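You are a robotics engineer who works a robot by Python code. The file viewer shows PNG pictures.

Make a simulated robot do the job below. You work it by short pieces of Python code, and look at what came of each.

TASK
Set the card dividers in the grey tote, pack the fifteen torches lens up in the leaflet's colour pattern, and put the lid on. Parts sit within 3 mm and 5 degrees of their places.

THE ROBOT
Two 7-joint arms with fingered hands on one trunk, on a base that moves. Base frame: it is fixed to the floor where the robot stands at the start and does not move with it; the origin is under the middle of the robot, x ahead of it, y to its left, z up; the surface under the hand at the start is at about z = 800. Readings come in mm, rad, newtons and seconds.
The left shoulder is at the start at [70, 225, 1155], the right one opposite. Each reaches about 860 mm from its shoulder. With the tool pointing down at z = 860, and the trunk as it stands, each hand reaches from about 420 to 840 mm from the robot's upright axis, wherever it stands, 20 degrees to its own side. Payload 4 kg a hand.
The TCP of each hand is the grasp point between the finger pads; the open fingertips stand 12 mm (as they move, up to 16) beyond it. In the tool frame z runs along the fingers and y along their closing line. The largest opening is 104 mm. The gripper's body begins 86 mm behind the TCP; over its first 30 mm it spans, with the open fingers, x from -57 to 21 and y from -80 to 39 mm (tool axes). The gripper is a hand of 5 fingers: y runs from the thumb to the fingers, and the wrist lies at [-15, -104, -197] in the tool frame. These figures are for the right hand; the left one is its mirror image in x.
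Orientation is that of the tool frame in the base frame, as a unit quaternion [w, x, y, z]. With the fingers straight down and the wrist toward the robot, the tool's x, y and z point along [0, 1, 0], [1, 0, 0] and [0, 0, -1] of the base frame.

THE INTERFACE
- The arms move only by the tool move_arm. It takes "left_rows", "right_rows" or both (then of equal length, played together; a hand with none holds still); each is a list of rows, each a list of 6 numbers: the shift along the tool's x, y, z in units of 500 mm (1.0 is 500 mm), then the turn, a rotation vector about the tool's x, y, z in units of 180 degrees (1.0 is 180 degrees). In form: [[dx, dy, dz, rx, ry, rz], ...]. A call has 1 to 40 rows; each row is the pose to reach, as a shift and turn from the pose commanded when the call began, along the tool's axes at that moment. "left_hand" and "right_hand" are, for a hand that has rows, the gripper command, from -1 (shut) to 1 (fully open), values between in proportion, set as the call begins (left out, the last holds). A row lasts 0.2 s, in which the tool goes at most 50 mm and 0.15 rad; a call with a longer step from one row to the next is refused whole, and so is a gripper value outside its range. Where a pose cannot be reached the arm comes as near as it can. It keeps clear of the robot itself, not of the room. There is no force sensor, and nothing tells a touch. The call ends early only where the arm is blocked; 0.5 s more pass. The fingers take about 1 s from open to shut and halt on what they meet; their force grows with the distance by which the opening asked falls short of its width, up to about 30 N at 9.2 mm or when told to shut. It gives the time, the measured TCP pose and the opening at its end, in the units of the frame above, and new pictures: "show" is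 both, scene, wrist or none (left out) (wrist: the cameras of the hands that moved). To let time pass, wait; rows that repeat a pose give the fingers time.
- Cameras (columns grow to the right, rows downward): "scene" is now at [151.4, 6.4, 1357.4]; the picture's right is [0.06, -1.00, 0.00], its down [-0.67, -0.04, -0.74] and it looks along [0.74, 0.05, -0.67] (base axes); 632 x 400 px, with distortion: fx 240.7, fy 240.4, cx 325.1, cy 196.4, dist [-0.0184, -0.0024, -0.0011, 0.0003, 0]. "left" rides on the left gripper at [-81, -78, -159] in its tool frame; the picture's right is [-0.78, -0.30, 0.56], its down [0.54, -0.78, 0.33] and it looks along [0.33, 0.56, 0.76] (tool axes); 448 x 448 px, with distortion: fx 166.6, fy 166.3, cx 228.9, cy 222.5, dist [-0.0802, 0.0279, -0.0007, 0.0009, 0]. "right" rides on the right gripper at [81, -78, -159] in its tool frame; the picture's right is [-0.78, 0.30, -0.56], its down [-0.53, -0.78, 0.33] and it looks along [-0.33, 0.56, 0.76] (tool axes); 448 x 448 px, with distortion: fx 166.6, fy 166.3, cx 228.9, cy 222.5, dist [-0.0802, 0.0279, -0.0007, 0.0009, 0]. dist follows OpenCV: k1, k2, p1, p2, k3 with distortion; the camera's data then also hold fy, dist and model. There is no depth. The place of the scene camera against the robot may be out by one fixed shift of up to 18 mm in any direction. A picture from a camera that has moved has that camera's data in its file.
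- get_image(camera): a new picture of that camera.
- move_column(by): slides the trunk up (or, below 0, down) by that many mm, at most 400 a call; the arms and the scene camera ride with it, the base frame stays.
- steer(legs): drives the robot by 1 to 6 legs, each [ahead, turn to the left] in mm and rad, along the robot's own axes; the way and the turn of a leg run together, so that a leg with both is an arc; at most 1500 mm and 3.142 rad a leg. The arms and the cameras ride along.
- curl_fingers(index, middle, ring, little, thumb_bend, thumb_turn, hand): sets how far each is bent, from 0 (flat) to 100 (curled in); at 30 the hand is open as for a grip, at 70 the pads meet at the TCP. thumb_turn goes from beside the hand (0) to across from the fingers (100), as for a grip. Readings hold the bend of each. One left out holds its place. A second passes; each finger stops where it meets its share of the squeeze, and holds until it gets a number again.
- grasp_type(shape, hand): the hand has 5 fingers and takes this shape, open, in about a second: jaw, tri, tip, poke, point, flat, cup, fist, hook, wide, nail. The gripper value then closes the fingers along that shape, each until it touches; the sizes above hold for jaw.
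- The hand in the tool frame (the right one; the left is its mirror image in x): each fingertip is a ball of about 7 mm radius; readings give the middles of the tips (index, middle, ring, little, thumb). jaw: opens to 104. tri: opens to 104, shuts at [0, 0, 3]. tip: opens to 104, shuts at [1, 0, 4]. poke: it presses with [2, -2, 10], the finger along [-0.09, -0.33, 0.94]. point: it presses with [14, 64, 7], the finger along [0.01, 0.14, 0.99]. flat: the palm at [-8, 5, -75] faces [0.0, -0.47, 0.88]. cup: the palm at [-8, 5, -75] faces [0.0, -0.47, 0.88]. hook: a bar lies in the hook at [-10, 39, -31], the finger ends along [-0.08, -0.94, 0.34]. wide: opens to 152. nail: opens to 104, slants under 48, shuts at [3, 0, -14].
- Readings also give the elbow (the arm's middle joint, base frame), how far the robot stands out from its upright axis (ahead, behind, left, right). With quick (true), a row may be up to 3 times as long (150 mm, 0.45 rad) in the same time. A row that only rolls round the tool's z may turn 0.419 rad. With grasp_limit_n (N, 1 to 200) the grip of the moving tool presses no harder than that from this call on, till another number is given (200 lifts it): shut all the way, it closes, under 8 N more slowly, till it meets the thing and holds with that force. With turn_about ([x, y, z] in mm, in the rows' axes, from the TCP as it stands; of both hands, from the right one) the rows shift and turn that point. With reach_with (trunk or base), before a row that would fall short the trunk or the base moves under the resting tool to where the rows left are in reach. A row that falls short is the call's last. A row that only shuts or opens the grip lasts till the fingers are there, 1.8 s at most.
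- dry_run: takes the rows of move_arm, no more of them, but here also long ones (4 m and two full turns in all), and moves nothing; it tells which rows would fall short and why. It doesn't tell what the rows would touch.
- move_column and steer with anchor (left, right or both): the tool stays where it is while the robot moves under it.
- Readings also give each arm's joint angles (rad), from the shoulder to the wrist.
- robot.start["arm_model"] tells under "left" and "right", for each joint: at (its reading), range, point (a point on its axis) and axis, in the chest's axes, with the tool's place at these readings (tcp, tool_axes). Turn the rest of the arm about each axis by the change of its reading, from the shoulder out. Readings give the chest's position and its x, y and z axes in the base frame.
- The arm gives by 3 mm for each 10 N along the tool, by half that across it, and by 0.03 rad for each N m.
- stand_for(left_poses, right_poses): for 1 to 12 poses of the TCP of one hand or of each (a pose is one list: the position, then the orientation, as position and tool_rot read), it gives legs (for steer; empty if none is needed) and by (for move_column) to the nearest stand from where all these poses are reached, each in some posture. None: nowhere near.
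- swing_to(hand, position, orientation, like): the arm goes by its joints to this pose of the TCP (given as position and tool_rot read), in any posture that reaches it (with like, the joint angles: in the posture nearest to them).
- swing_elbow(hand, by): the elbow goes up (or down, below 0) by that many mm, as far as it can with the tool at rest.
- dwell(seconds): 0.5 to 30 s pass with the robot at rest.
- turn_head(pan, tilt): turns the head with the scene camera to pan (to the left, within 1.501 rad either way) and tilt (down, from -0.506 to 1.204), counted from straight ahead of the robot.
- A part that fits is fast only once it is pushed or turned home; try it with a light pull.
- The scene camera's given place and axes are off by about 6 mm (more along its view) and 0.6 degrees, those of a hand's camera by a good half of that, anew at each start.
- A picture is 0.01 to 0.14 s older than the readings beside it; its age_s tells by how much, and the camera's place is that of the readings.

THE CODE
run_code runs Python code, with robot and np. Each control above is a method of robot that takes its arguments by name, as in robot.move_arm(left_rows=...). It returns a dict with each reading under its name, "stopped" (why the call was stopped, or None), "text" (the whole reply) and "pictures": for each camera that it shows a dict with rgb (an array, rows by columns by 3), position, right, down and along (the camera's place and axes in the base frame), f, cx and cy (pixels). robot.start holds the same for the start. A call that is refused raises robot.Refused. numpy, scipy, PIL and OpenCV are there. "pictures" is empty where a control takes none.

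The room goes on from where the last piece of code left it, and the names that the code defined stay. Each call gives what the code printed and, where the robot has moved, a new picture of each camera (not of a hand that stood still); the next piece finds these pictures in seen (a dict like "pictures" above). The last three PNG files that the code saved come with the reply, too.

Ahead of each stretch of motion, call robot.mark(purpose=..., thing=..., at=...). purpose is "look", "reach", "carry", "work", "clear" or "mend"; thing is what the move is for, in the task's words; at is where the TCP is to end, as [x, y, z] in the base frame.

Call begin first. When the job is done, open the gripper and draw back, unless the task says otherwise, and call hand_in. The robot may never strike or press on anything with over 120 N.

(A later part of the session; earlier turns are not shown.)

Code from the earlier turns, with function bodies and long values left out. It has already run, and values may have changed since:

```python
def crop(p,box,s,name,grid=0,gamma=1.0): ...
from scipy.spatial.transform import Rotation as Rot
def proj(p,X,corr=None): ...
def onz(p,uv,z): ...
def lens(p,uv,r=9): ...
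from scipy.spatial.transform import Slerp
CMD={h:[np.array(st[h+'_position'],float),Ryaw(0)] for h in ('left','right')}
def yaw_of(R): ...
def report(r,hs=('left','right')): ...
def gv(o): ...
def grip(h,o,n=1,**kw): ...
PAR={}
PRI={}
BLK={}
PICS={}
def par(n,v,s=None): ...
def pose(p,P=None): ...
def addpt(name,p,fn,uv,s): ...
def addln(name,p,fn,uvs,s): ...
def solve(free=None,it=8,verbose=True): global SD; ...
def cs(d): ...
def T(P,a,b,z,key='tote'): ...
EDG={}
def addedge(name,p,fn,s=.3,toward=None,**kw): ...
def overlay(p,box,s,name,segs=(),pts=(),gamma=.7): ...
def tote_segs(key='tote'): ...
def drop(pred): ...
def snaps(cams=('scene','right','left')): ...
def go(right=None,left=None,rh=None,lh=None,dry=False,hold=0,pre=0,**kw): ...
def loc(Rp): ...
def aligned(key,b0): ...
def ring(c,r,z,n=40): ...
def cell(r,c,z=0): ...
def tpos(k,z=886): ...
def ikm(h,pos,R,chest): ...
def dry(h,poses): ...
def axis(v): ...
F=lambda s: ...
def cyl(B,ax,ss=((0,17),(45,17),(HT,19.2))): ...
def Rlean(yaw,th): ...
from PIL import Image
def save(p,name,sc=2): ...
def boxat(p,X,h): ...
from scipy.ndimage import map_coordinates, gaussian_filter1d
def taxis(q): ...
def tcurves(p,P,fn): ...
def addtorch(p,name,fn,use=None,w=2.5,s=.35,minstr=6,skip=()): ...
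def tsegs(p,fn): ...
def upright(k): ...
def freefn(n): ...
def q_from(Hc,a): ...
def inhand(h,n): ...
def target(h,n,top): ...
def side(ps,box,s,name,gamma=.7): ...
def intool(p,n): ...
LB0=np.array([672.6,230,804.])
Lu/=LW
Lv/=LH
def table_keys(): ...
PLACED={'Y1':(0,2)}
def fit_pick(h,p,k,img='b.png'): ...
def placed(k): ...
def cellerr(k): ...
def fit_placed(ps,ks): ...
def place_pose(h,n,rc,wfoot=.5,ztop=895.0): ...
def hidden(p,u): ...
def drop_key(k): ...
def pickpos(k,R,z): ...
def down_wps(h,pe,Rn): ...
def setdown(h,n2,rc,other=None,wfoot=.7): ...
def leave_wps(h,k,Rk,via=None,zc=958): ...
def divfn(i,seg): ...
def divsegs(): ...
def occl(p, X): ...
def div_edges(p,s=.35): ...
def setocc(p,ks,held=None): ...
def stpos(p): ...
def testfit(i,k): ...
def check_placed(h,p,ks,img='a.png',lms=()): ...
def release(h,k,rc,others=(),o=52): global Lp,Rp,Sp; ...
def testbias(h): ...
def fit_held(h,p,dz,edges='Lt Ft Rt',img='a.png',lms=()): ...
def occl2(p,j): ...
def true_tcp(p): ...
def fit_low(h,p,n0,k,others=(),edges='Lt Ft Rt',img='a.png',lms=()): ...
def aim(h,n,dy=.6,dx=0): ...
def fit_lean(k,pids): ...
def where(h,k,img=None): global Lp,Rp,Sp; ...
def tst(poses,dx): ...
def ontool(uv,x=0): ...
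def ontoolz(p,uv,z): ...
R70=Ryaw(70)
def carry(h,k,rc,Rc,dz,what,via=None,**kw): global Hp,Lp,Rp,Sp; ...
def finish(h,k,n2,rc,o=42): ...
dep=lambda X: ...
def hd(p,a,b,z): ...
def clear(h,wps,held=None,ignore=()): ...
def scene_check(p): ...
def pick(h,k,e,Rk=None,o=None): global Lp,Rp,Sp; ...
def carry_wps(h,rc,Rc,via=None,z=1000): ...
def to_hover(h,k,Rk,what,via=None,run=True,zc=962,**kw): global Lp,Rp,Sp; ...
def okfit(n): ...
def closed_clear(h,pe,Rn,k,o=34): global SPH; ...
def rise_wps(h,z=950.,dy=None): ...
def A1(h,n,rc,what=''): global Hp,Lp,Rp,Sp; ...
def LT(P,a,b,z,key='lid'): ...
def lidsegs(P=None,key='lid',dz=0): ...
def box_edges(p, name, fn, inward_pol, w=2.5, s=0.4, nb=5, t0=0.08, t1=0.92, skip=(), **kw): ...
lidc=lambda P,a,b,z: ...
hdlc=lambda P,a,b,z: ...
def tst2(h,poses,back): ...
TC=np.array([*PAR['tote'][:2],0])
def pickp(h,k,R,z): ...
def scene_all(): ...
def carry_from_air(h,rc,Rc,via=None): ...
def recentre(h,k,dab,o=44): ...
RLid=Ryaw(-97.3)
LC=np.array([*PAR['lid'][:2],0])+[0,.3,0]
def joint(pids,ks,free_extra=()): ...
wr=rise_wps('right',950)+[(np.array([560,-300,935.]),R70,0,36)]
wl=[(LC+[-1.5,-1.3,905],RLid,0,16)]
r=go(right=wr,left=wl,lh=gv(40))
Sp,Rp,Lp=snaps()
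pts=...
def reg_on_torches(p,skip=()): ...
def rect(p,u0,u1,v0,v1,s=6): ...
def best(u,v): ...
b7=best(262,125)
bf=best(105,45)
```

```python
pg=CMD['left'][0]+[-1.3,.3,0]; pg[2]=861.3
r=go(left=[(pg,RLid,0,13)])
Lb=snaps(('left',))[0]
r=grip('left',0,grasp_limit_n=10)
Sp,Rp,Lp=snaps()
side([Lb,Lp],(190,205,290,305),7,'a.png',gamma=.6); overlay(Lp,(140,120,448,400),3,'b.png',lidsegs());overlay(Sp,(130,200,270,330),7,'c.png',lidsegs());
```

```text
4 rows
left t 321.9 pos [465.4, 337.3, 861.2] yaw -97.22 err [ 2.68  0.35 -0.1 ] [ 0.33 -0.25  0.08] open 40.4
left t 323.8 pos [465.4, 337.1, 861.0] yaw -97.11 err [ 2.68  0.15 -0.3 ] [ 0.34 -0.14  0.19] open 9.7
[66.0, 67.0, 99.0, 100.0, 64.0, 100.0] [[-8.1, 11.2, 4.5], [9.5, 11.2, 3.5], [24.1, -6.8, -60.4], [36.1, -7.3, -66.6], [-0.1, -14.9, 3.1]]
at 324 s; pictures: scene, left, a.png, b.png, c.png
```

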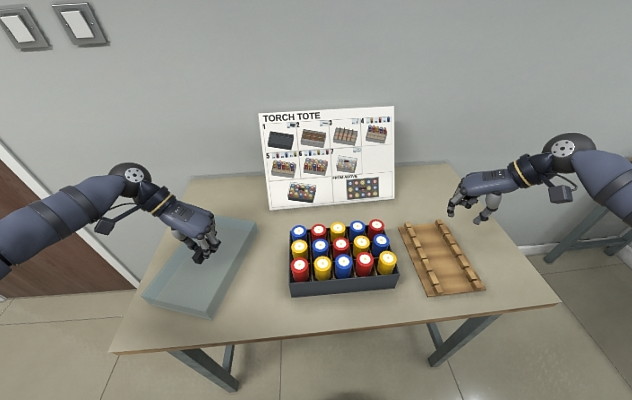

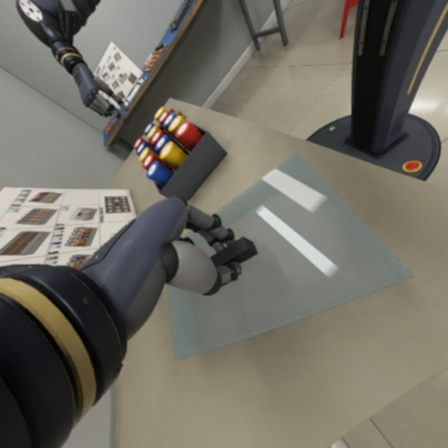

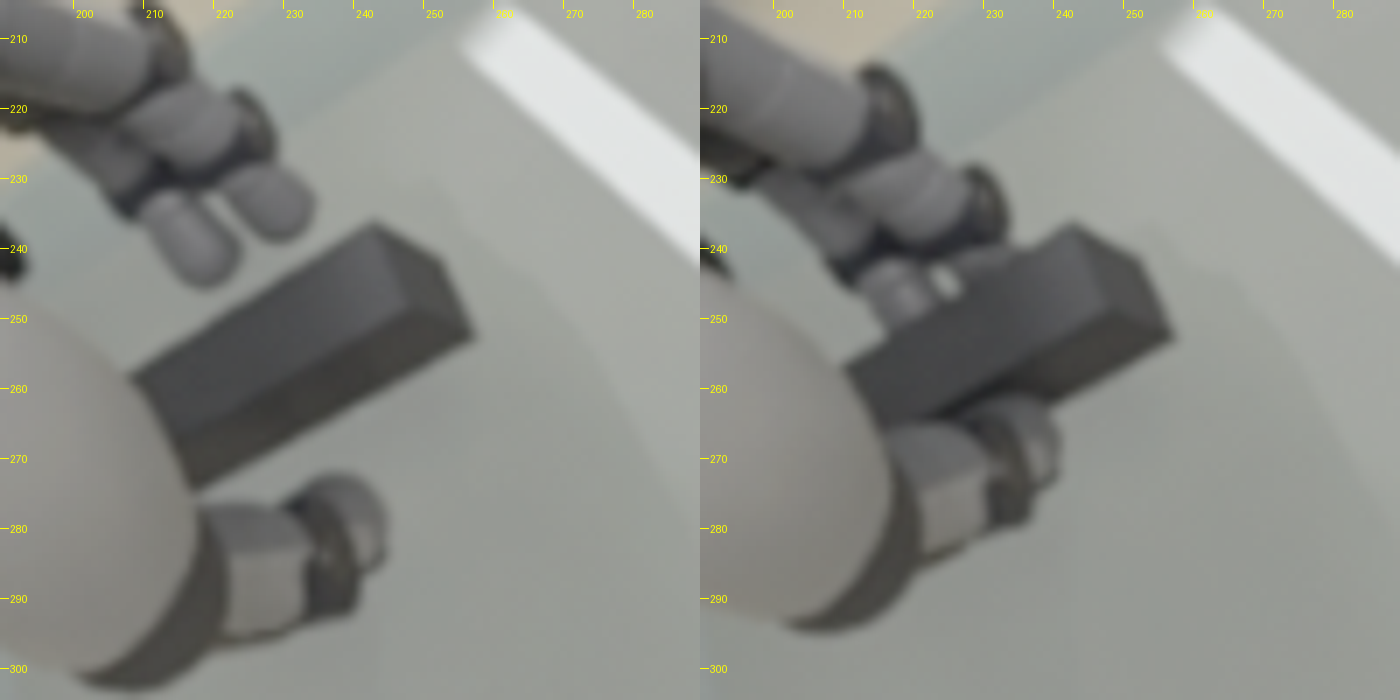

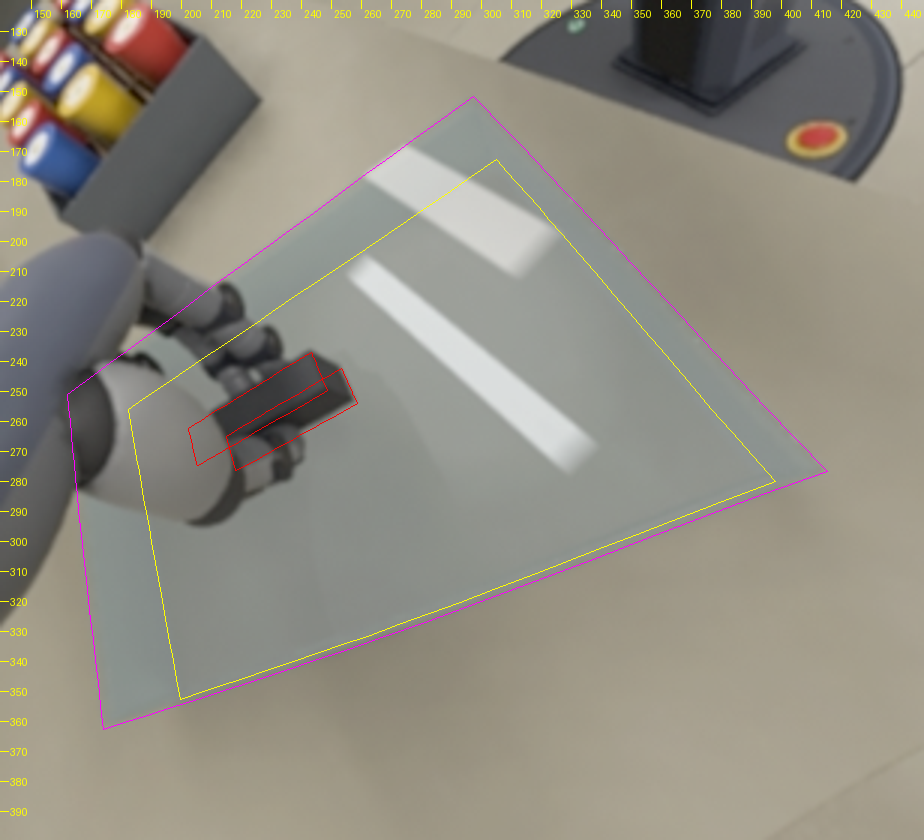

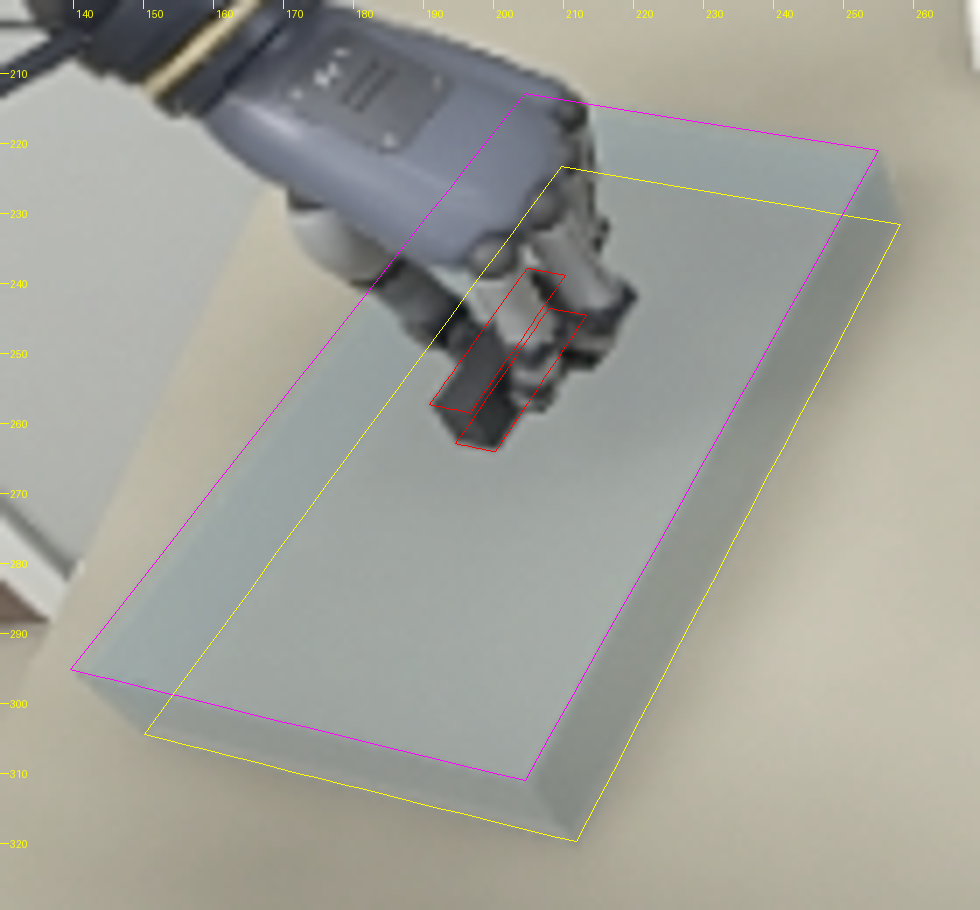

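```python
robot.mark(purpose='carry',thing='lid onto the tote',at=[float(x) for x in TC+[0,0,917]])
r=go(left=[(pg+[0,0,15],RLid,0,7),(pg+[0,0,125],RLid,0,20)]); print(r['left_fingertips'])
Sp,Rp,Lp=snaps()
def heldR(q): return Rot.from_rotvec(np.radians([q[4],q[5],0])).as_matrix()@cs(q[3])
def hl(n): return lambda P,a,b,z:P[n][:3]+heldR(P[n])@np.array([a*P['ldim'][0]/2,b*P['ldim'][1]/2,0 if z>0 else P['z0'][0]-P['ldim'][2]])
def hh(n): return lambda P,a,b,z:P[n][:3]+heldR(P[n])@np.array([a*P['hdl'][2]/2,b*P['hdl'][3]/2,P['hdl'][4]-P['ldim'][2] if z>0 else 0])
def bsegs(fn,col=(255,0,255),col2=(255,255,0)):
    C=[(1,1),(1,-1),(-1,-1),(-1,1)]; return [(fn(PAR,*C[i],z),fn(PAR,*C[(i+1)%4],z),col if z>0 else col2) for i in range(4) for z in(1,-1)]
par('l1',[*PAR['lid'][:2],847.1+125,PAR['lid'][2],0,0],[5,5,5,5,5,5])
overlay(Lp,(140,120,448,400),3,'b.png',bsegs(hl('l1'))+bsegs(hh('l1')));overlay(Sp,(90,150,270,310),6,'c.png',bsegs(hl('l1'))+bsegs(hh('l1')));
```

```text
9 rows
left t 326.0 pos [464.9, 336.9, 985.0] yaw -97.11 err [ 2.18 -0.05 -1.3 ] [ 0.33 -0.25  0.19] open 9.8
[[-9.3, 9.5, 4.8], [9.5, 11.2, 3.5], [25.2, -3.8, -65.1], [37.4, -4.6, -70.2], [-0.1, -14.9, 3.1]]
at 326 s; pictures: scene, left, b.png, c.png
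```

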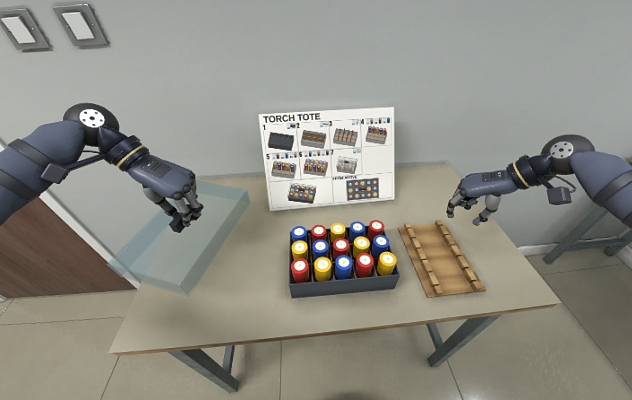

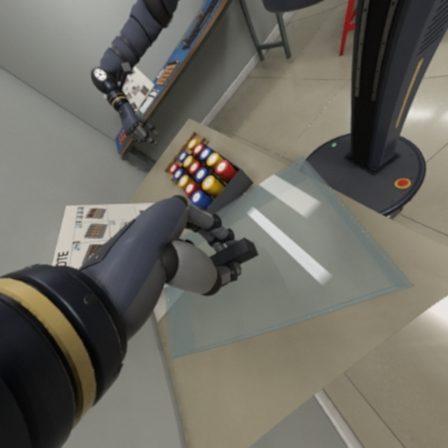

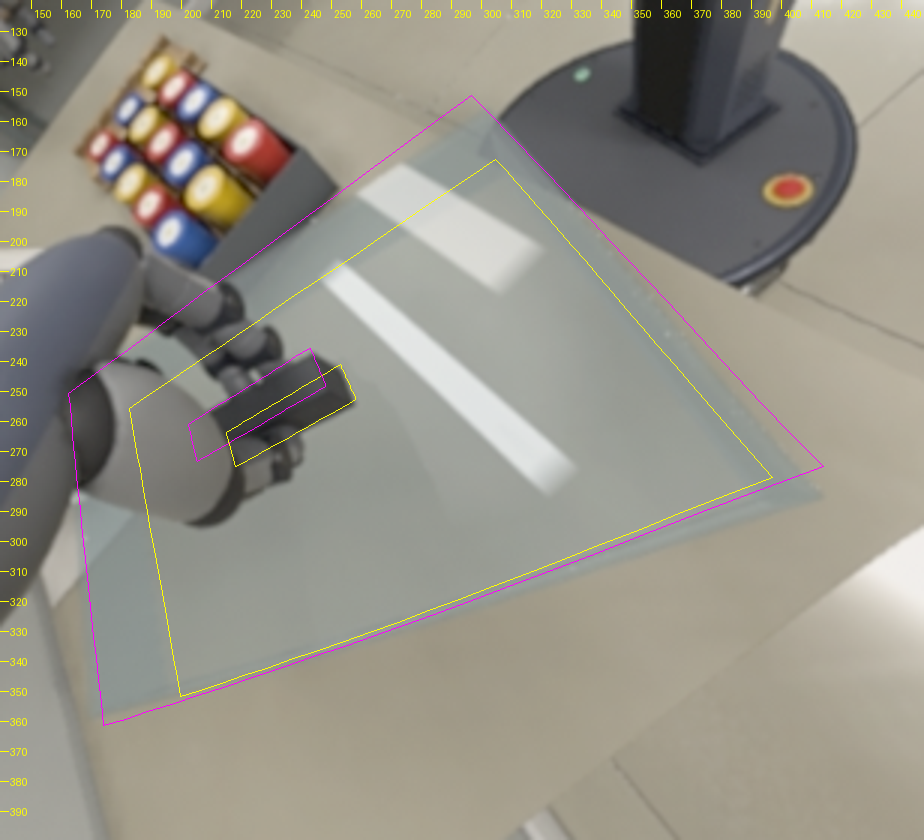

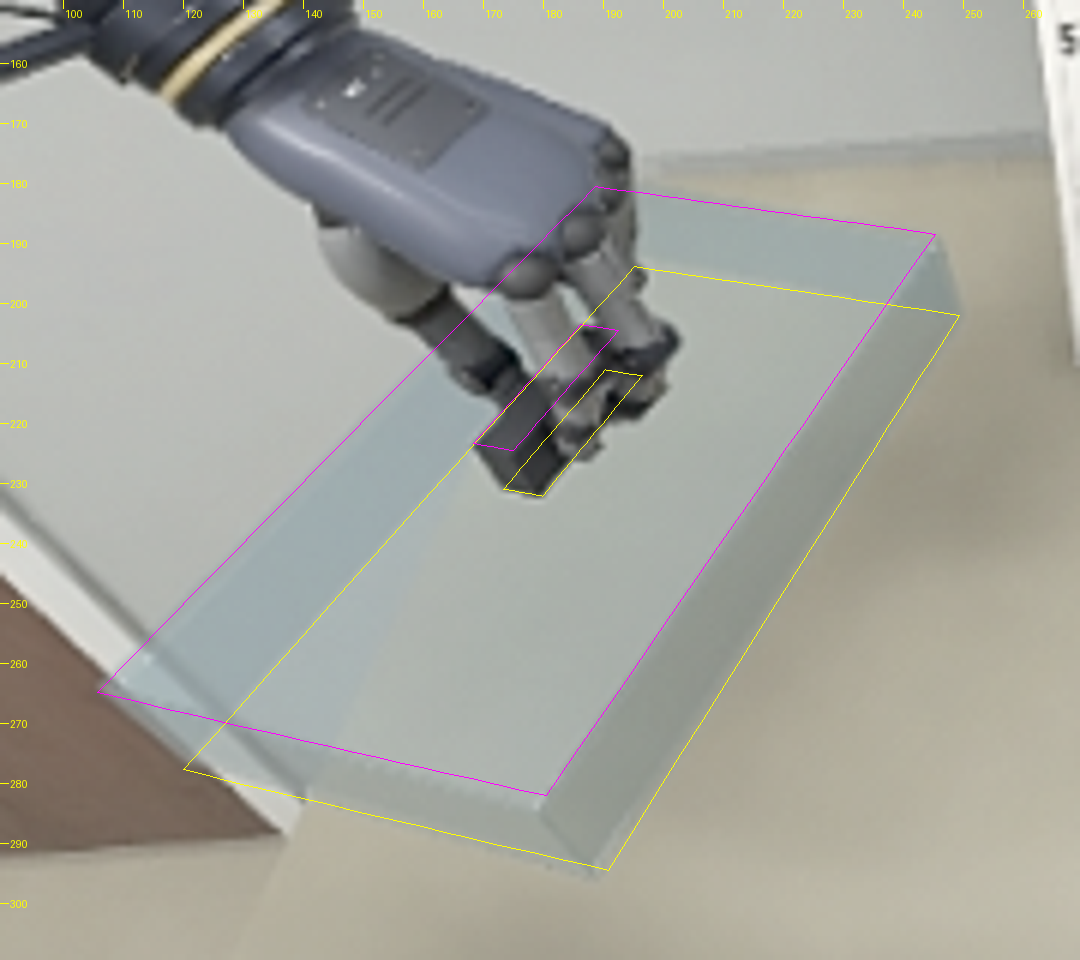

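```python
def handmask(p,u):
    if p['cam']=='scene': return False
    x=u[0] if p['cam']=='right' else 457-u[0]
    return (x>236 and 190<u[1]<302) or (x>280 and u[1]>190 and x>283+(u[1]-300)*.42)
def prune(p,name,lim,extra=None):
    pts=[]
    for b in [b for b in BLK if b[0]==p['id'] and b[1].startswith(name)]:
        _,fn,s,toward,kw=EDG[b]; e=addedge(b[1],p,fn,s,toward,**kw)
        if not e: continue
        res=np.atleast_1d(BLK[b][0](PAR)); e=[u for u,q in zip(e,res) if abs(q)<lim and not (name=='lid' and handmask(p,u)) and not(extra and extra(u))]
        if e: addln(b[1],p,fn,e,s); pts+=e
        else: BLK.pop(b)
    return pts
def fit_lid(n,ps,ws=(3,2,1.5,1.5),free_p=(),hskip={}):
    out={}
    for w in ws:
        for p in ps:
            box_edges(p,'lid',hl(n),1,w=w,ch=(-1,0,1),minstr=2.2,s=.45,nb=9,skip=hskip.get((p['cam'],'lid'),()))
            box_edges(p,'hdl',hh(n),-1,w=min(w,2),minstr=10,s=.4,skip=hskip.get((p['cam'],'hdl'),()))
            out[p['id']]=prune(p,'lid',max(w*.75,.9))+prune(p,'hdl',max(w*.5,.8))
        solve(free=[n]+['p_'+p['id'] for p in free_p],verbose=False)
    print(n,PAR[n],'sd',SD[n]); return out
PAR['l1'][:]+=[0,0,-1,-2.3,0,0]
corn={(-1,1):(411,285),(-1,-1):(303.5,156),(1,1):(171,358)}
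for c,uv in corn.items(): addpt('cn%d%d'%c,Lp,lambda P,c=c:hl('l1')(P,*c,1),uv,1.5)
addpt('cnS',Sp,lambda P:hl('l1')(P,-1,-1,-1),(188.5,296),1); addpt('cnS2',Sp,lambda P:hl('l1')(P,1,-1,1),(245.5,189),1)
solve(free=['l1'],verbose=False); print(PAR['l1']); drop(lambda k:k[1].startswith('cn'))
reg_on_torches(Sp)
O=fit_lid('l1',[Lp,Sp])
print('rel tcp',PAR['l1'][:3]-true_tcp(Lp)[0])
overlay(Lp,(140,120,448,400),3,'b.png',bsegs(hl('l1'))+bsegs(hh('l1')),O[Lp['id']]);overlay(Sp,(90,150,270,310),6,'c.png',bsegs(hl('l1'))+bsegs(hh('l1')),O[Sp['id']]);
```

```text
[465.6  338.2  969.6   -9.66  -1.02  -2.07]
S149 {'Y1': [0.4, 1.2], 'R5': [-1.6, 0.5], 'B4': [0.6, -0.1], 'B5': [-1.1, 0.9], 'R2': [0.6, -0.6], 'R1': [-0.5, -0.1], 'B3': [0.5, 0.5], 'B2': [-0.1, 0.1], 'Y4': [0.0, -0.9], 'Y5': [1.4, -0.1], 'Y3': [-0.7, -1.4], 'R4': [0.5, 0.3], 'B1': [0.1, 0.5], 'Y2': [-0.7, -1.4], 'R3': [1.5, 1.4]}
l1 [465.88 338.39 970.89  -9.41   0.48  -1.76] sd [0.17 0.1  0.21 0.1  0.26 0.17]
rel tcp [ -0.21   1.06 -13.59]
at 326 s; pictures: b.png, c.png
```

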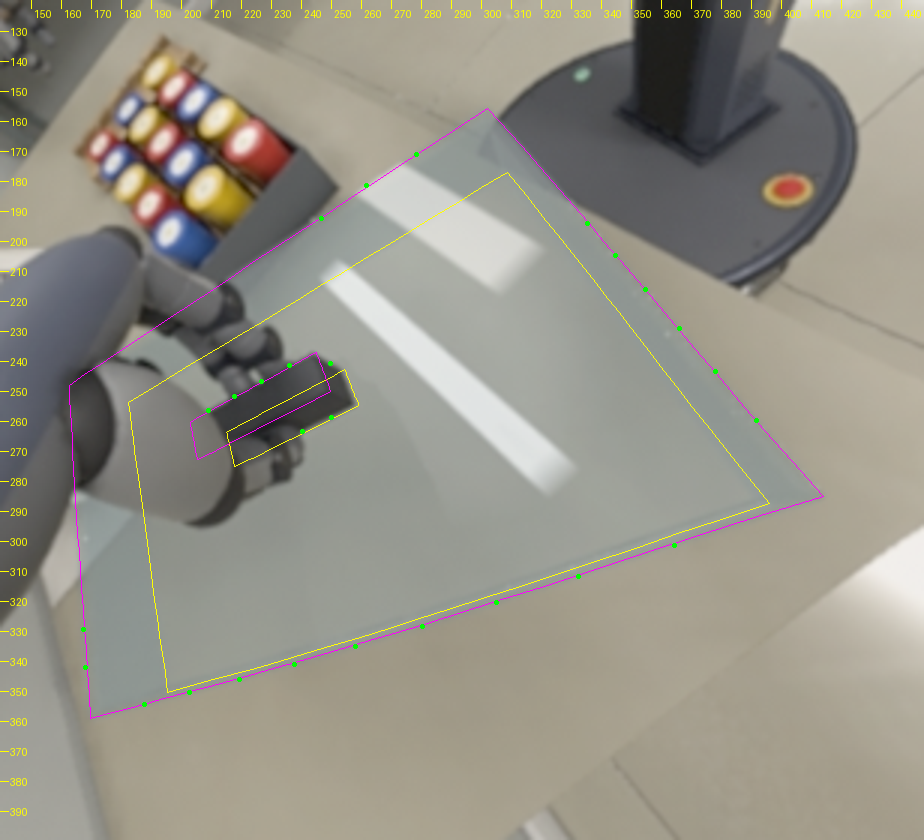

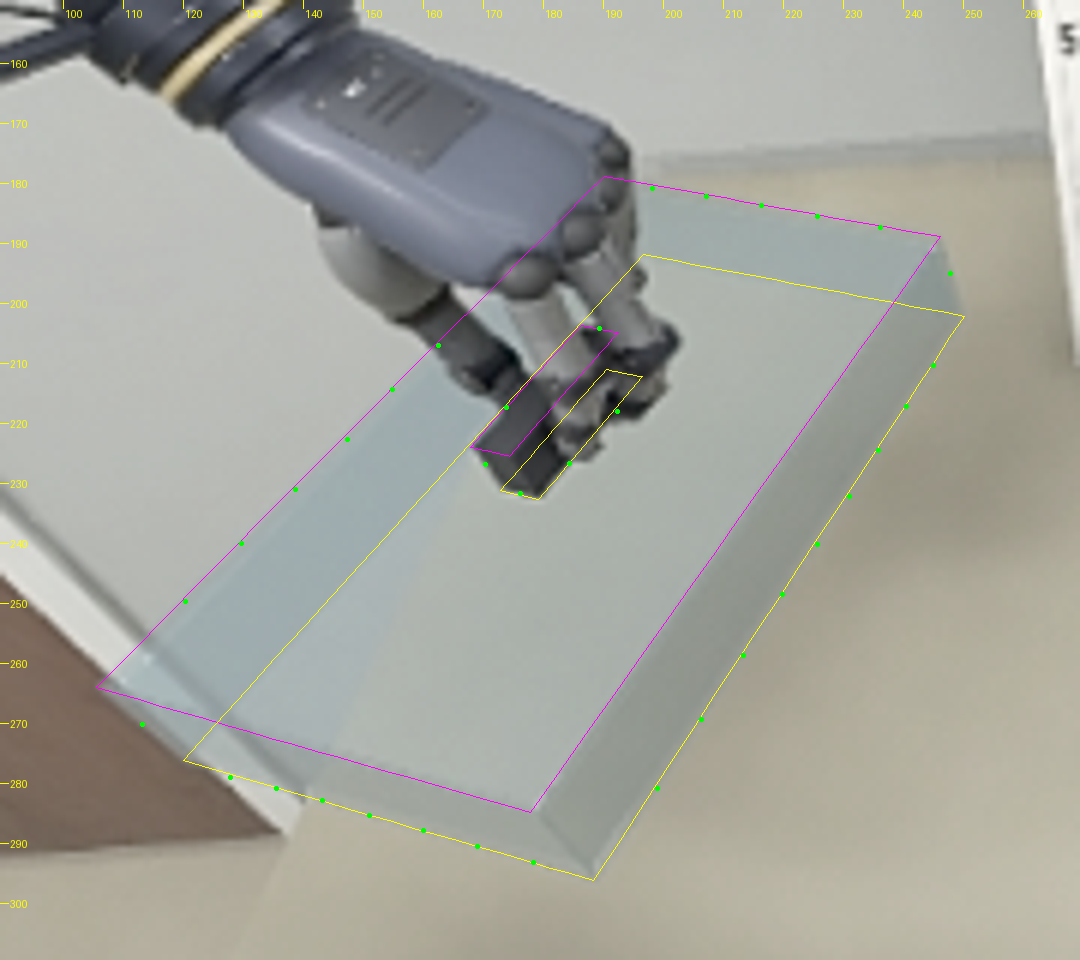

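```python
YAWL=PAR['tote'][2]+90
def lid_target(n,ztop,dxy=(0,0),dyaw=0):
    p0,R0=CMD['left']; q=PAR[n]; dR=cs(YAWL+dyaw)@heldR(q).T
    return np.array([TC[0]+dxy[0],TC[1]+dxy[1],ztop])-dR@(q[:3]-p0), dR@R0
pt,Rt=lid_target('l1',958); print(pt,yaw_of(Rt))
p0,R0=CMD['left']; sl=Slerp([0,1],Rot.from_matrix([R0,Rt]))
w=[(p0+(pt-p0)*.85+[0,0,13],sl(.9).as_matrix(),40,33),(pt,Rt,0,18)]
r=go(left=w,dry=True); print(dry('left',[(w[0][0],w[0][1]),(pt,Rt),(pt-[0,0,65],Rt)])[0]); assert r['text'].startswith('every')
r=go(left=w); print(r['left_fingertips'],r['left_elbow'])
Sp,Rp,Lp=snaps()
par('l2',[*TC[:2],958,YAWL,0,0],[5,5,5,5,5,5])
overlay(Lp,(140,100,448,400),3,'a.png',bsegs(hl('l2'))+bsegs(hh('l2'))+tote_segs());overlay(Sp,(260,180,430,310),6,'b.png',bsegs(hl('l2'))+bsegs(hh('l2')));overlay(Rp,(100,0,290,200),5,'c.png',bsegs(hl('l2'))+bsegs(hh('l2')));
```

```text
[490.78  -5.7  973.51] 11.807613615013297
23 rows every row is in reach
every row is in reach
23 rows
left t 331.1 pos [492.7, -6.6, 974.7] yaw 11.86 err [ 1.92 -0.9   1.19] [0.3  0.1  0.06] open 10.6
[[-9.3, 9.5, 4.8], [7.9, 12.0, 4.4], [25.2, -3.8, -65.1], [37.4, -4.6, -70.2], [-0.1, -14.9, 3.1]] [390.0, 300.8, 1139.3]
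at 331 s; pictures: scene, left, a.png, b.png, c.png
```

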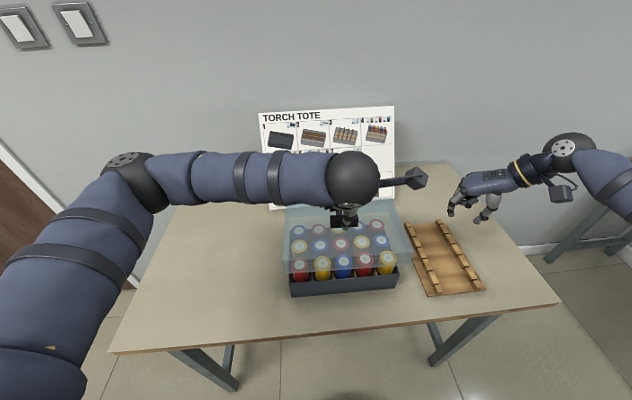

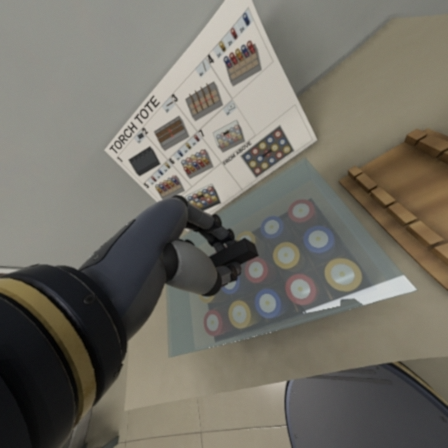

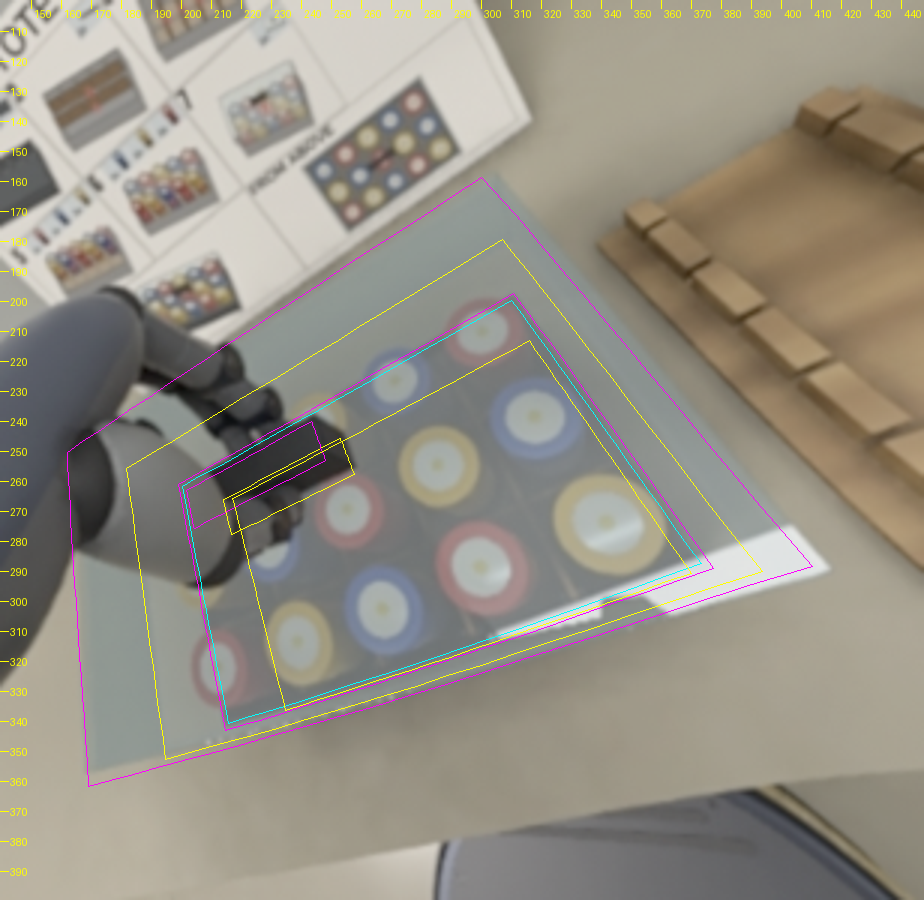

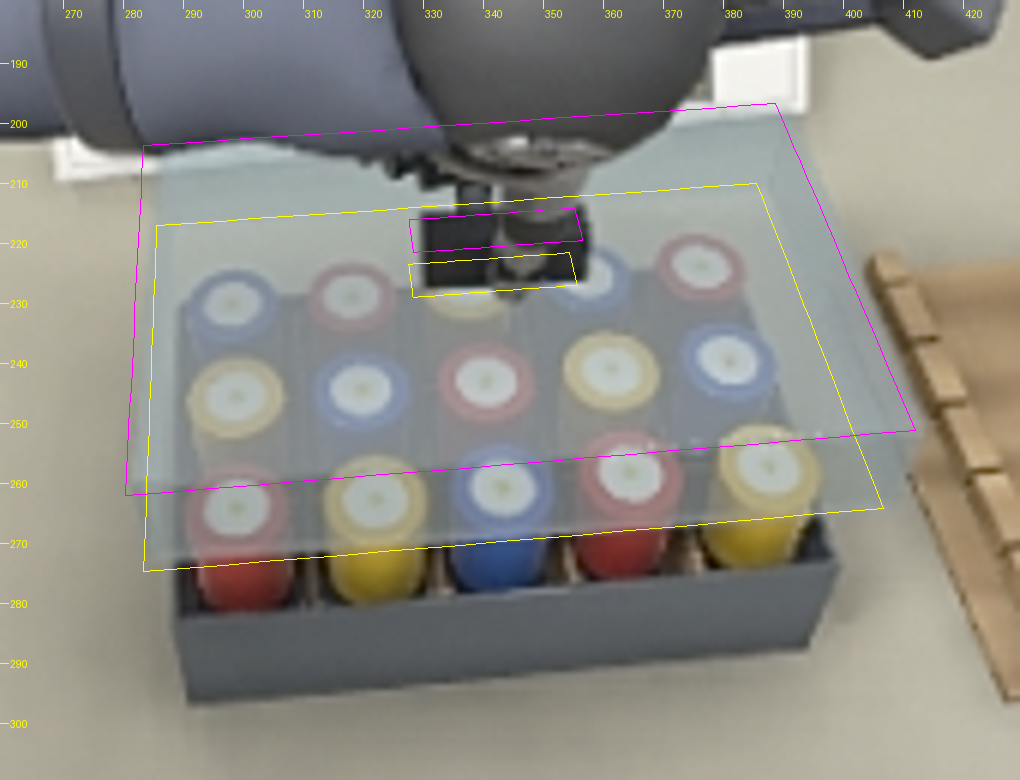

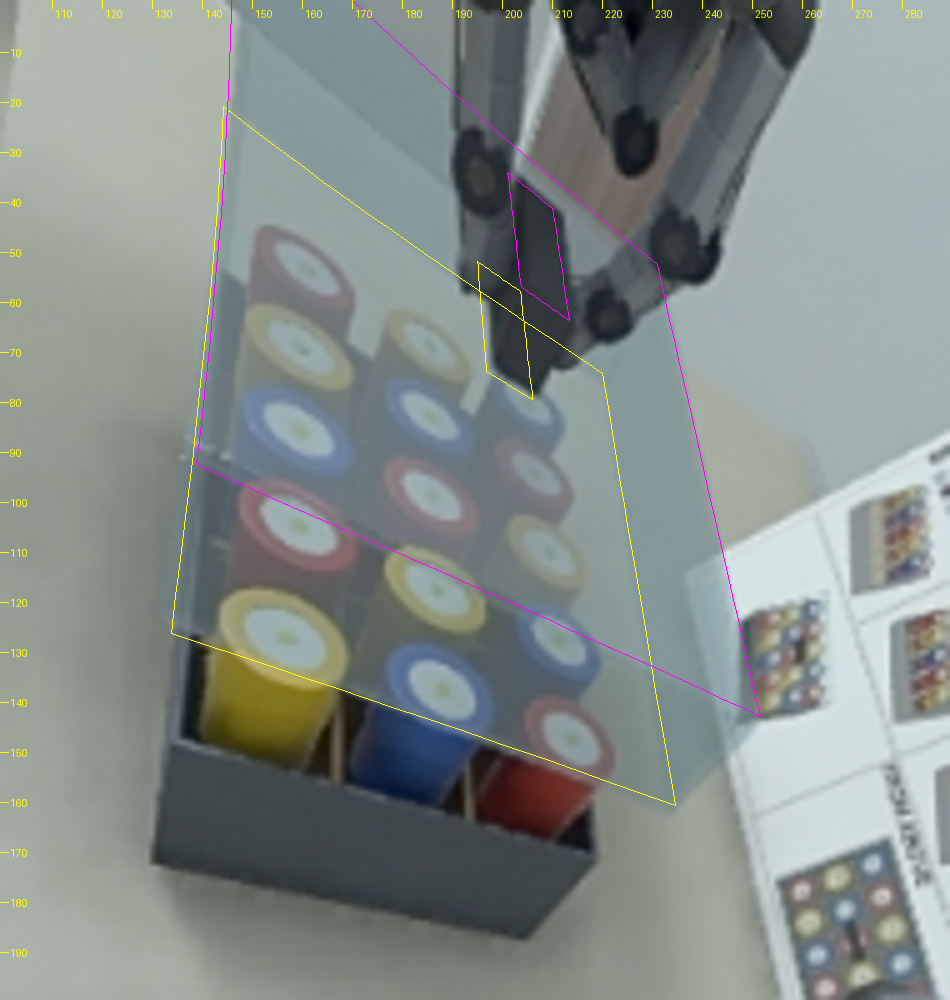

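```python
def reg2(p,ks=None,w0=3):
    PRI['p_'+p['id']][1][:]=[1.6,1.6,1.6,.003,.003,.003]
    for b in [b for b in BLK if b[0]==p['id']]: BLK.pop(b)
    sc=p['cam']=='scene'
    for it in range(3):
        for k in (ks or PLACED):
            c=placed(k)(PAR)[0]
            if any(handmask(p,proj(p,c+d)) for d in ([13,0,0],[-13,0,0],[0,13,0],[0,-13,0])): continue
            addtorch(p,'P'+k,placed(k),w=(1.5 if sc else w0) if it==0 else 1.2,use=('lens',),s=.45,minstr=5)
        solve(free=['p_'+p['id']],verbose=False)
    rs={b[1][1:-1]:np.sqrt(np.mean(BLK[b][0](PAR)**2)) for b in BLK if b[0]==p['id']}
    for k,v in rs.items():
        if v>.55: BLK.pop((p['id'],'P'+k+':'))
    solve(free=['p_'+p['id']],verbose=False)
    print(p['id'],PAR['p_'+p['id']][:3],PAR['p_'+p['id']][3:]*1e3,'used',sum(v<=.55 for v in rs.values()),'med rms %.2f'%np.median(list(rs.values())))
totec=lambda P,a,b,z:T(P,a*P['tdim'][0]/2,b*P['tdim'][1]/2,P['tdim'][2] if z>0 else P['z0'][0])
def tote_sil(p):
    # lower outline of the tote against the table
    box_edges(p,'tb',totec,-1,w=1.6,minstr=6,s=.35,nb=8,skip=[('%d%d%d'%(k,s,1)) for k in(0,1) for s in(1,-1)],t0=.05,t1=.95)
    return prune(p,'tb',1.)
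for p in (Sp,Rp,Lp): reg2(p)
for p in (Sp,Rp):
    tote_sil(p); print({b[1]:np.round(np.mean(BLK[b][0](PAR)),2) for b in BLK if b[0]==p['id'] and b[1][:2]=='tb'}); solve(free=['p_'+p['id']],verbose=False)
for c,uv in {(-1,1):(415.5,289),(-1,-1):(305,157),(1,1):(170,357)}.items(): addpt('cn%d%d'%c,Lp,lambda P,c=c:hl('l2')(P,*c,1),uv,1.5)
addpt('cnR',Rp,lambda P:hl('l2')(P,-1,-1,-1),(234,161),1); addpt('cnS',Sp,lambda P:hl('l2')(P,-1,1,-1),(409,265),1); addpt('cnS2',Sp,lambda P:hl('l2')(P,1,1,-1),(284.5,272.5),1)
solve(free=['l2'],verbose=False); print(PAR['l2']); drop(lambda k:k[1].startswith('cn'))
O=fit_lid('l2',[Lp,Sp,Rp],ws=(2,1.5,1.5))
def lidrep(n):
    q=PAR[n]; b=hl(n); d=lambda X:cs(PAR['tote'][2]).T@(X-TC)
    print('bottom centre (a,b,z)',d(np.mean([b(PAR,i,j,-1) for i in(1,-1) for j in(1,-1)],0)),'yaw err %.2f'%(q[3]-YAWL),'tilt',q[4:])
    print({nm:np.round(d(b(PAR,i,j,-1))-[-j*PAR['ldim'][1]/2,i*PAR['ldim'][0]/2,0],1).tolist() for nm,i,j in(('FL',1,1),('FR',-1,1),('BL',1,-1),('BR',-1,-1))})
lidrep('l2')
def lidshow(n,O):
    overlay(Lp,(140,130,448,390),3,'a.png',bsegs(hl(n))+bsegs(hh(n)),O[Lp['id']]);overlay(Sp,(260,180,430,310),6,'b.png',bsegs(hl(n))+bsegs(hh(n)),O[Sp['id']]);overlay(Rp,(100,0,290,200),5,'c.png',bsegs(hl(n))+bsegs(hh(n)),O[Rp['id']])
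lidshow('l2',O)
```

```text
S150 [-0.29 -1.15  0.96] [-1.33  0.03 -1.65] used 15 med rms 0.16
R150 [-0.62 -0.41  1.12] [-0.03  0.99  1.75] used 15 med rms 0.18
L150 [ 0.83 -0.49  0.52] [-3.64 -1.93 -0.57] used 12 med rms 0.13
{'tb1-1-1': np.float64(0.3), 'tb2-11': np.float64(0.23), 'tb2-1-1': np.float64(-0.24)}
{'tb0-1-1': np.float64(-0.32), 'tb1-1-1': np.float64(0.18), 'tb21-1': np.float64(-0.5), 'tb2-11': np.float64(0.41)}
[490.68  -6.57 958.2   98.5   -0.55   0.53]
l2 [490.51  -6.72 959.64  98.37  -0.47   1.9 ] sd [0.08 0.1  0.14 0.06 0.09 0.13]
bottom centre (a,b,z) [ -0.31  -3.51 912.74] yaw err -1.32 tilt [-0.47  1.9 ]
{'FL': [2.7, -1.7, 915.1], 'FR': [-3.2, -1.6, 915.9], 'BL': [2.6, -5.4, 909.6], 'BR': [-3.4, -5.3, 910.4]}
at 331 s; pictures: a.png, b.png, c.png
```

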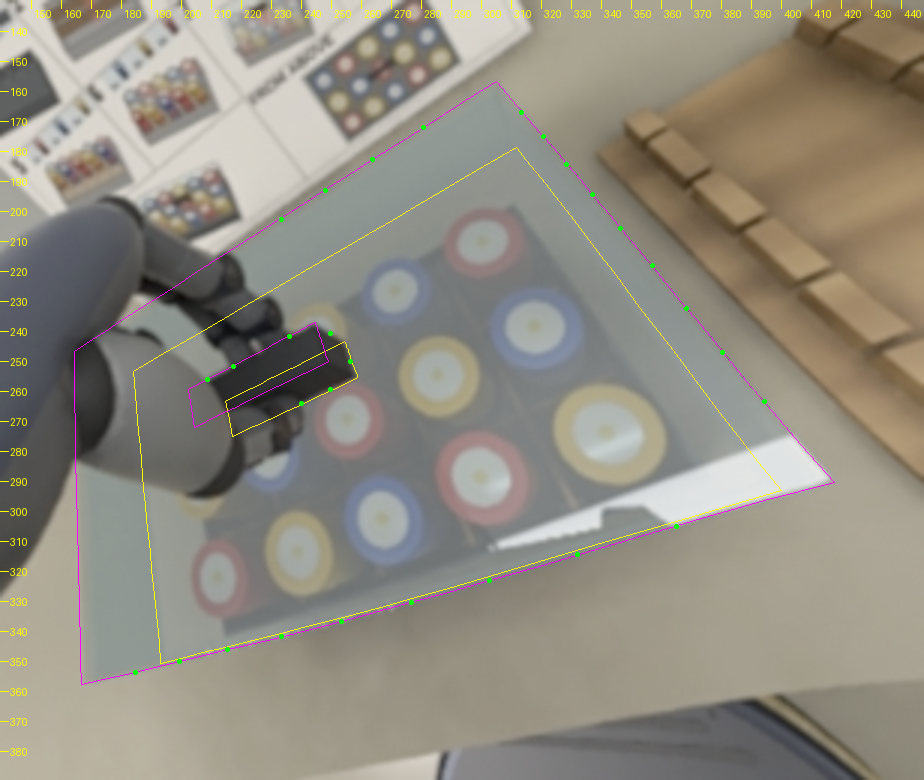

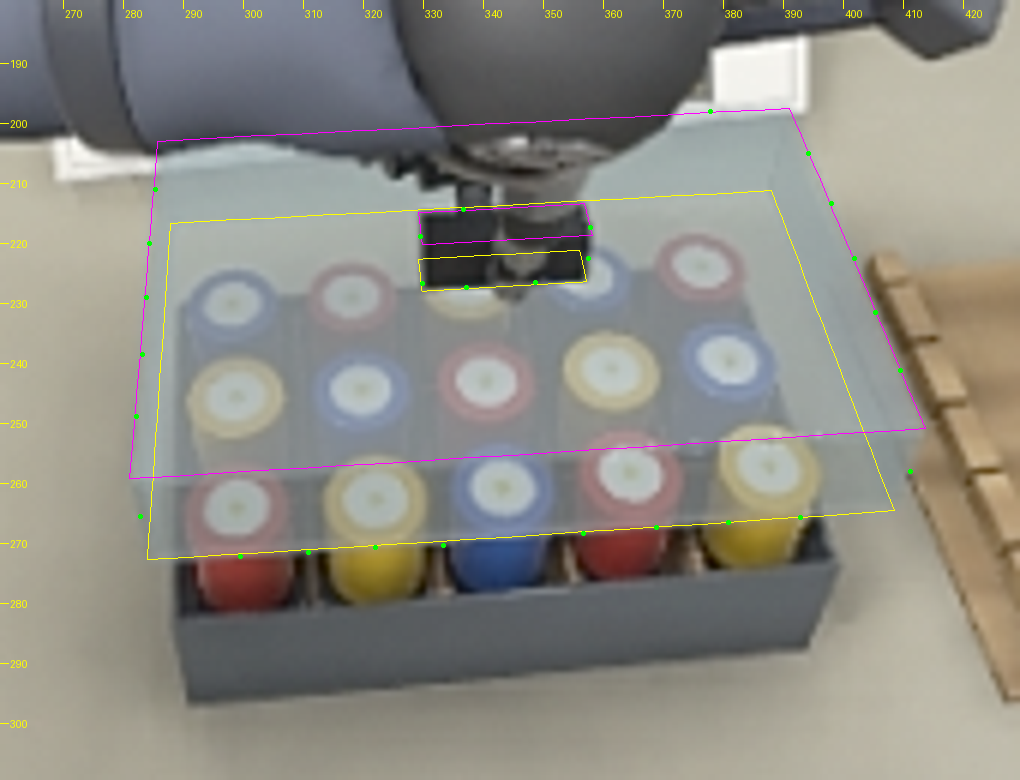

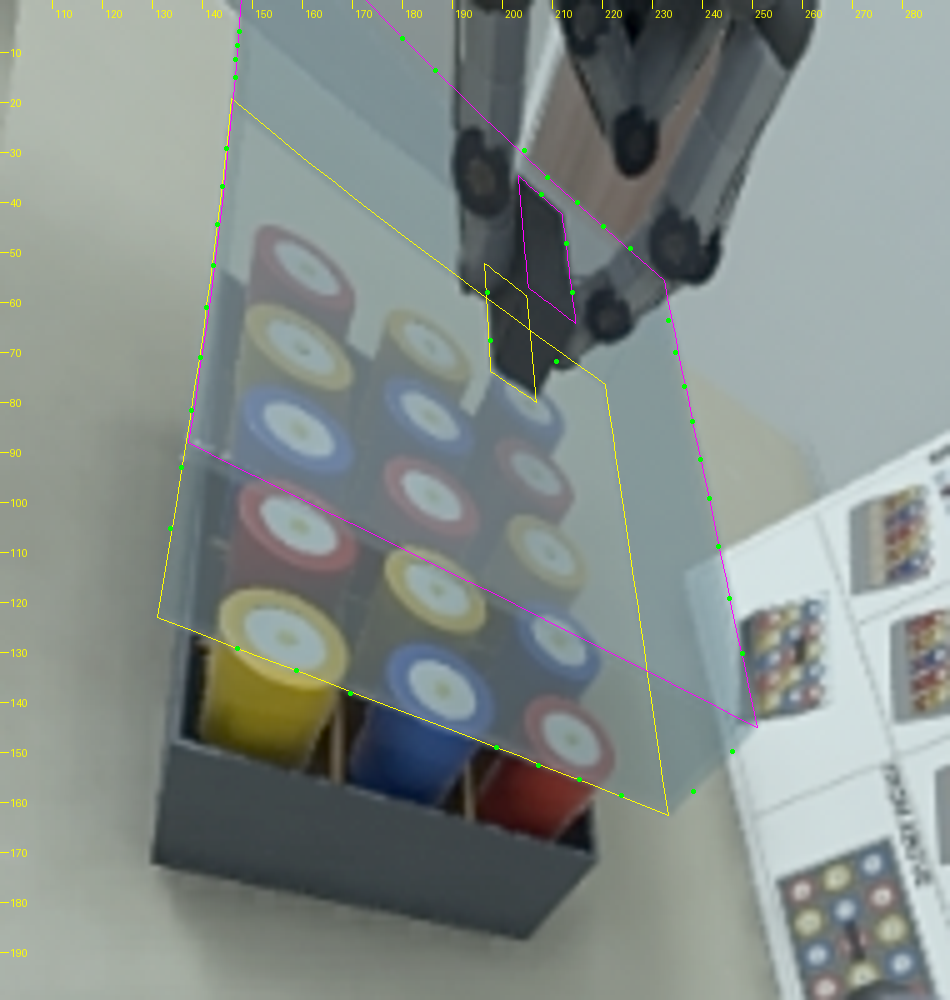

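```python
def lid_measure(n,ztop):
    global Sp,Rp,Lp
    Sp,Rp,Lp=snaps()
    for p in (Sp,Rp,Lp): reg2(p)
    for p in (Sp,Rp): tote_sil(p); solve(free=['p_'+p['id']],verbose=False)
    # start from the last pose in the hand camera's frame
    t0,R0=pose(LPREV[0]); t1,R1=pose(Lp); q=PAR[LPREV[1]]; dR=R1@R0.T; Rn=dR@heldR(q); c=t1+dR@(q[:3]-t0)
    tl=Rot.align_vectors([Rn[:,2]],[[0,0,1.]])[0]; Rz_=tl.as_matrix().T@Rn
    par(n,[*c,np.degrees(np.arctan2(Rz_[1,0],Rz_[0,0])),*np.degrees(tl.as_rotvec()[:2])],[5]*6); q0=PAR[n].copy()
    O=fit_lid(n,[Lp,Sp,Rp],ws=(3,2,1.5,1.5)); print('moved in hand',PAR[n]-q0); lidrep(n); lidshow(n,O); LPREV[:]=[Lp,n]
    print({p['id']:(len(O[p['id']]),round(float(np.sqrt(np.mean(np.concatenate([np.atleast_1d(f(PAR)) for k,(f,s) in BLK.items() if k[0]==p['id'] and k[1][:3] in('lid','hdl')])**2))),2)) for p in (Sp,Rp,Lp)})
LPREV=[Lp,'l2']
pt,Rt=lid_target('l2',919.5); print(pt-CMD['left'][0])
r=go(left=[(np.array([pt[0],pt[1],CMD['left'][0][2]-12]),Rt,5,7),(pt,Rt,0,9)]); print(r['left_fingertips'])
lid_measure('l3',919.5)
```

```text
[ -2.32   3.   -40.13]
6 rows
left t 332.7 pos [492.0, -3.4, 933.1] yaw 12.96 err [ 3.53 -0.7  -0.29] [-0.21 -0.2  -0.18] open 10.4
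[[-9.3, 9.5, 4.8], [9.0, 10.9, 3.4], [25.2, -3.8, -65.1], [37.4, -4.6, -70.2], [-1.2, -15.3, 3.2]]
S151 [-0.83 -0.89  0.69] [-0.94  0.6  -2.24] used 13 med rms 0.21
R151 [-0.57 -0.6   1.34] [-0.    0.91  1.45] used 13 med rms 0.20
L151 [ 0.75 -0.58  0.73] [-5.11 -1.6  -0.28] used 11 med rms 0.15
l3 [489.42  -4.31 917.78 101.04  -0.59  -0.47] sd [0.09 0.11 0.15 0.07 0.11 0.15]
moved in hand [ 0.1  -0.37 -0.87  1.34 -0.23 -0.27]
bottom centre (a,b,z) [  0.9   -1.36 870.86] yaw err 1.36 tilt [-0.59 -0.47]
{'FL': [-2.1, -3.3, 868.9], 'FR': [4.0, -3.2, 871.9], 'BL': [-2.2, 0.5, 869.8], 'BR': [3.9, 0.6, 872.8]}
{'S151': (17, 0.24), 'R151': (42, 0.33), 'L151': (32, 0.31)}
at 333 s; pictures: scene, left, a.png, b.png, c.png
```

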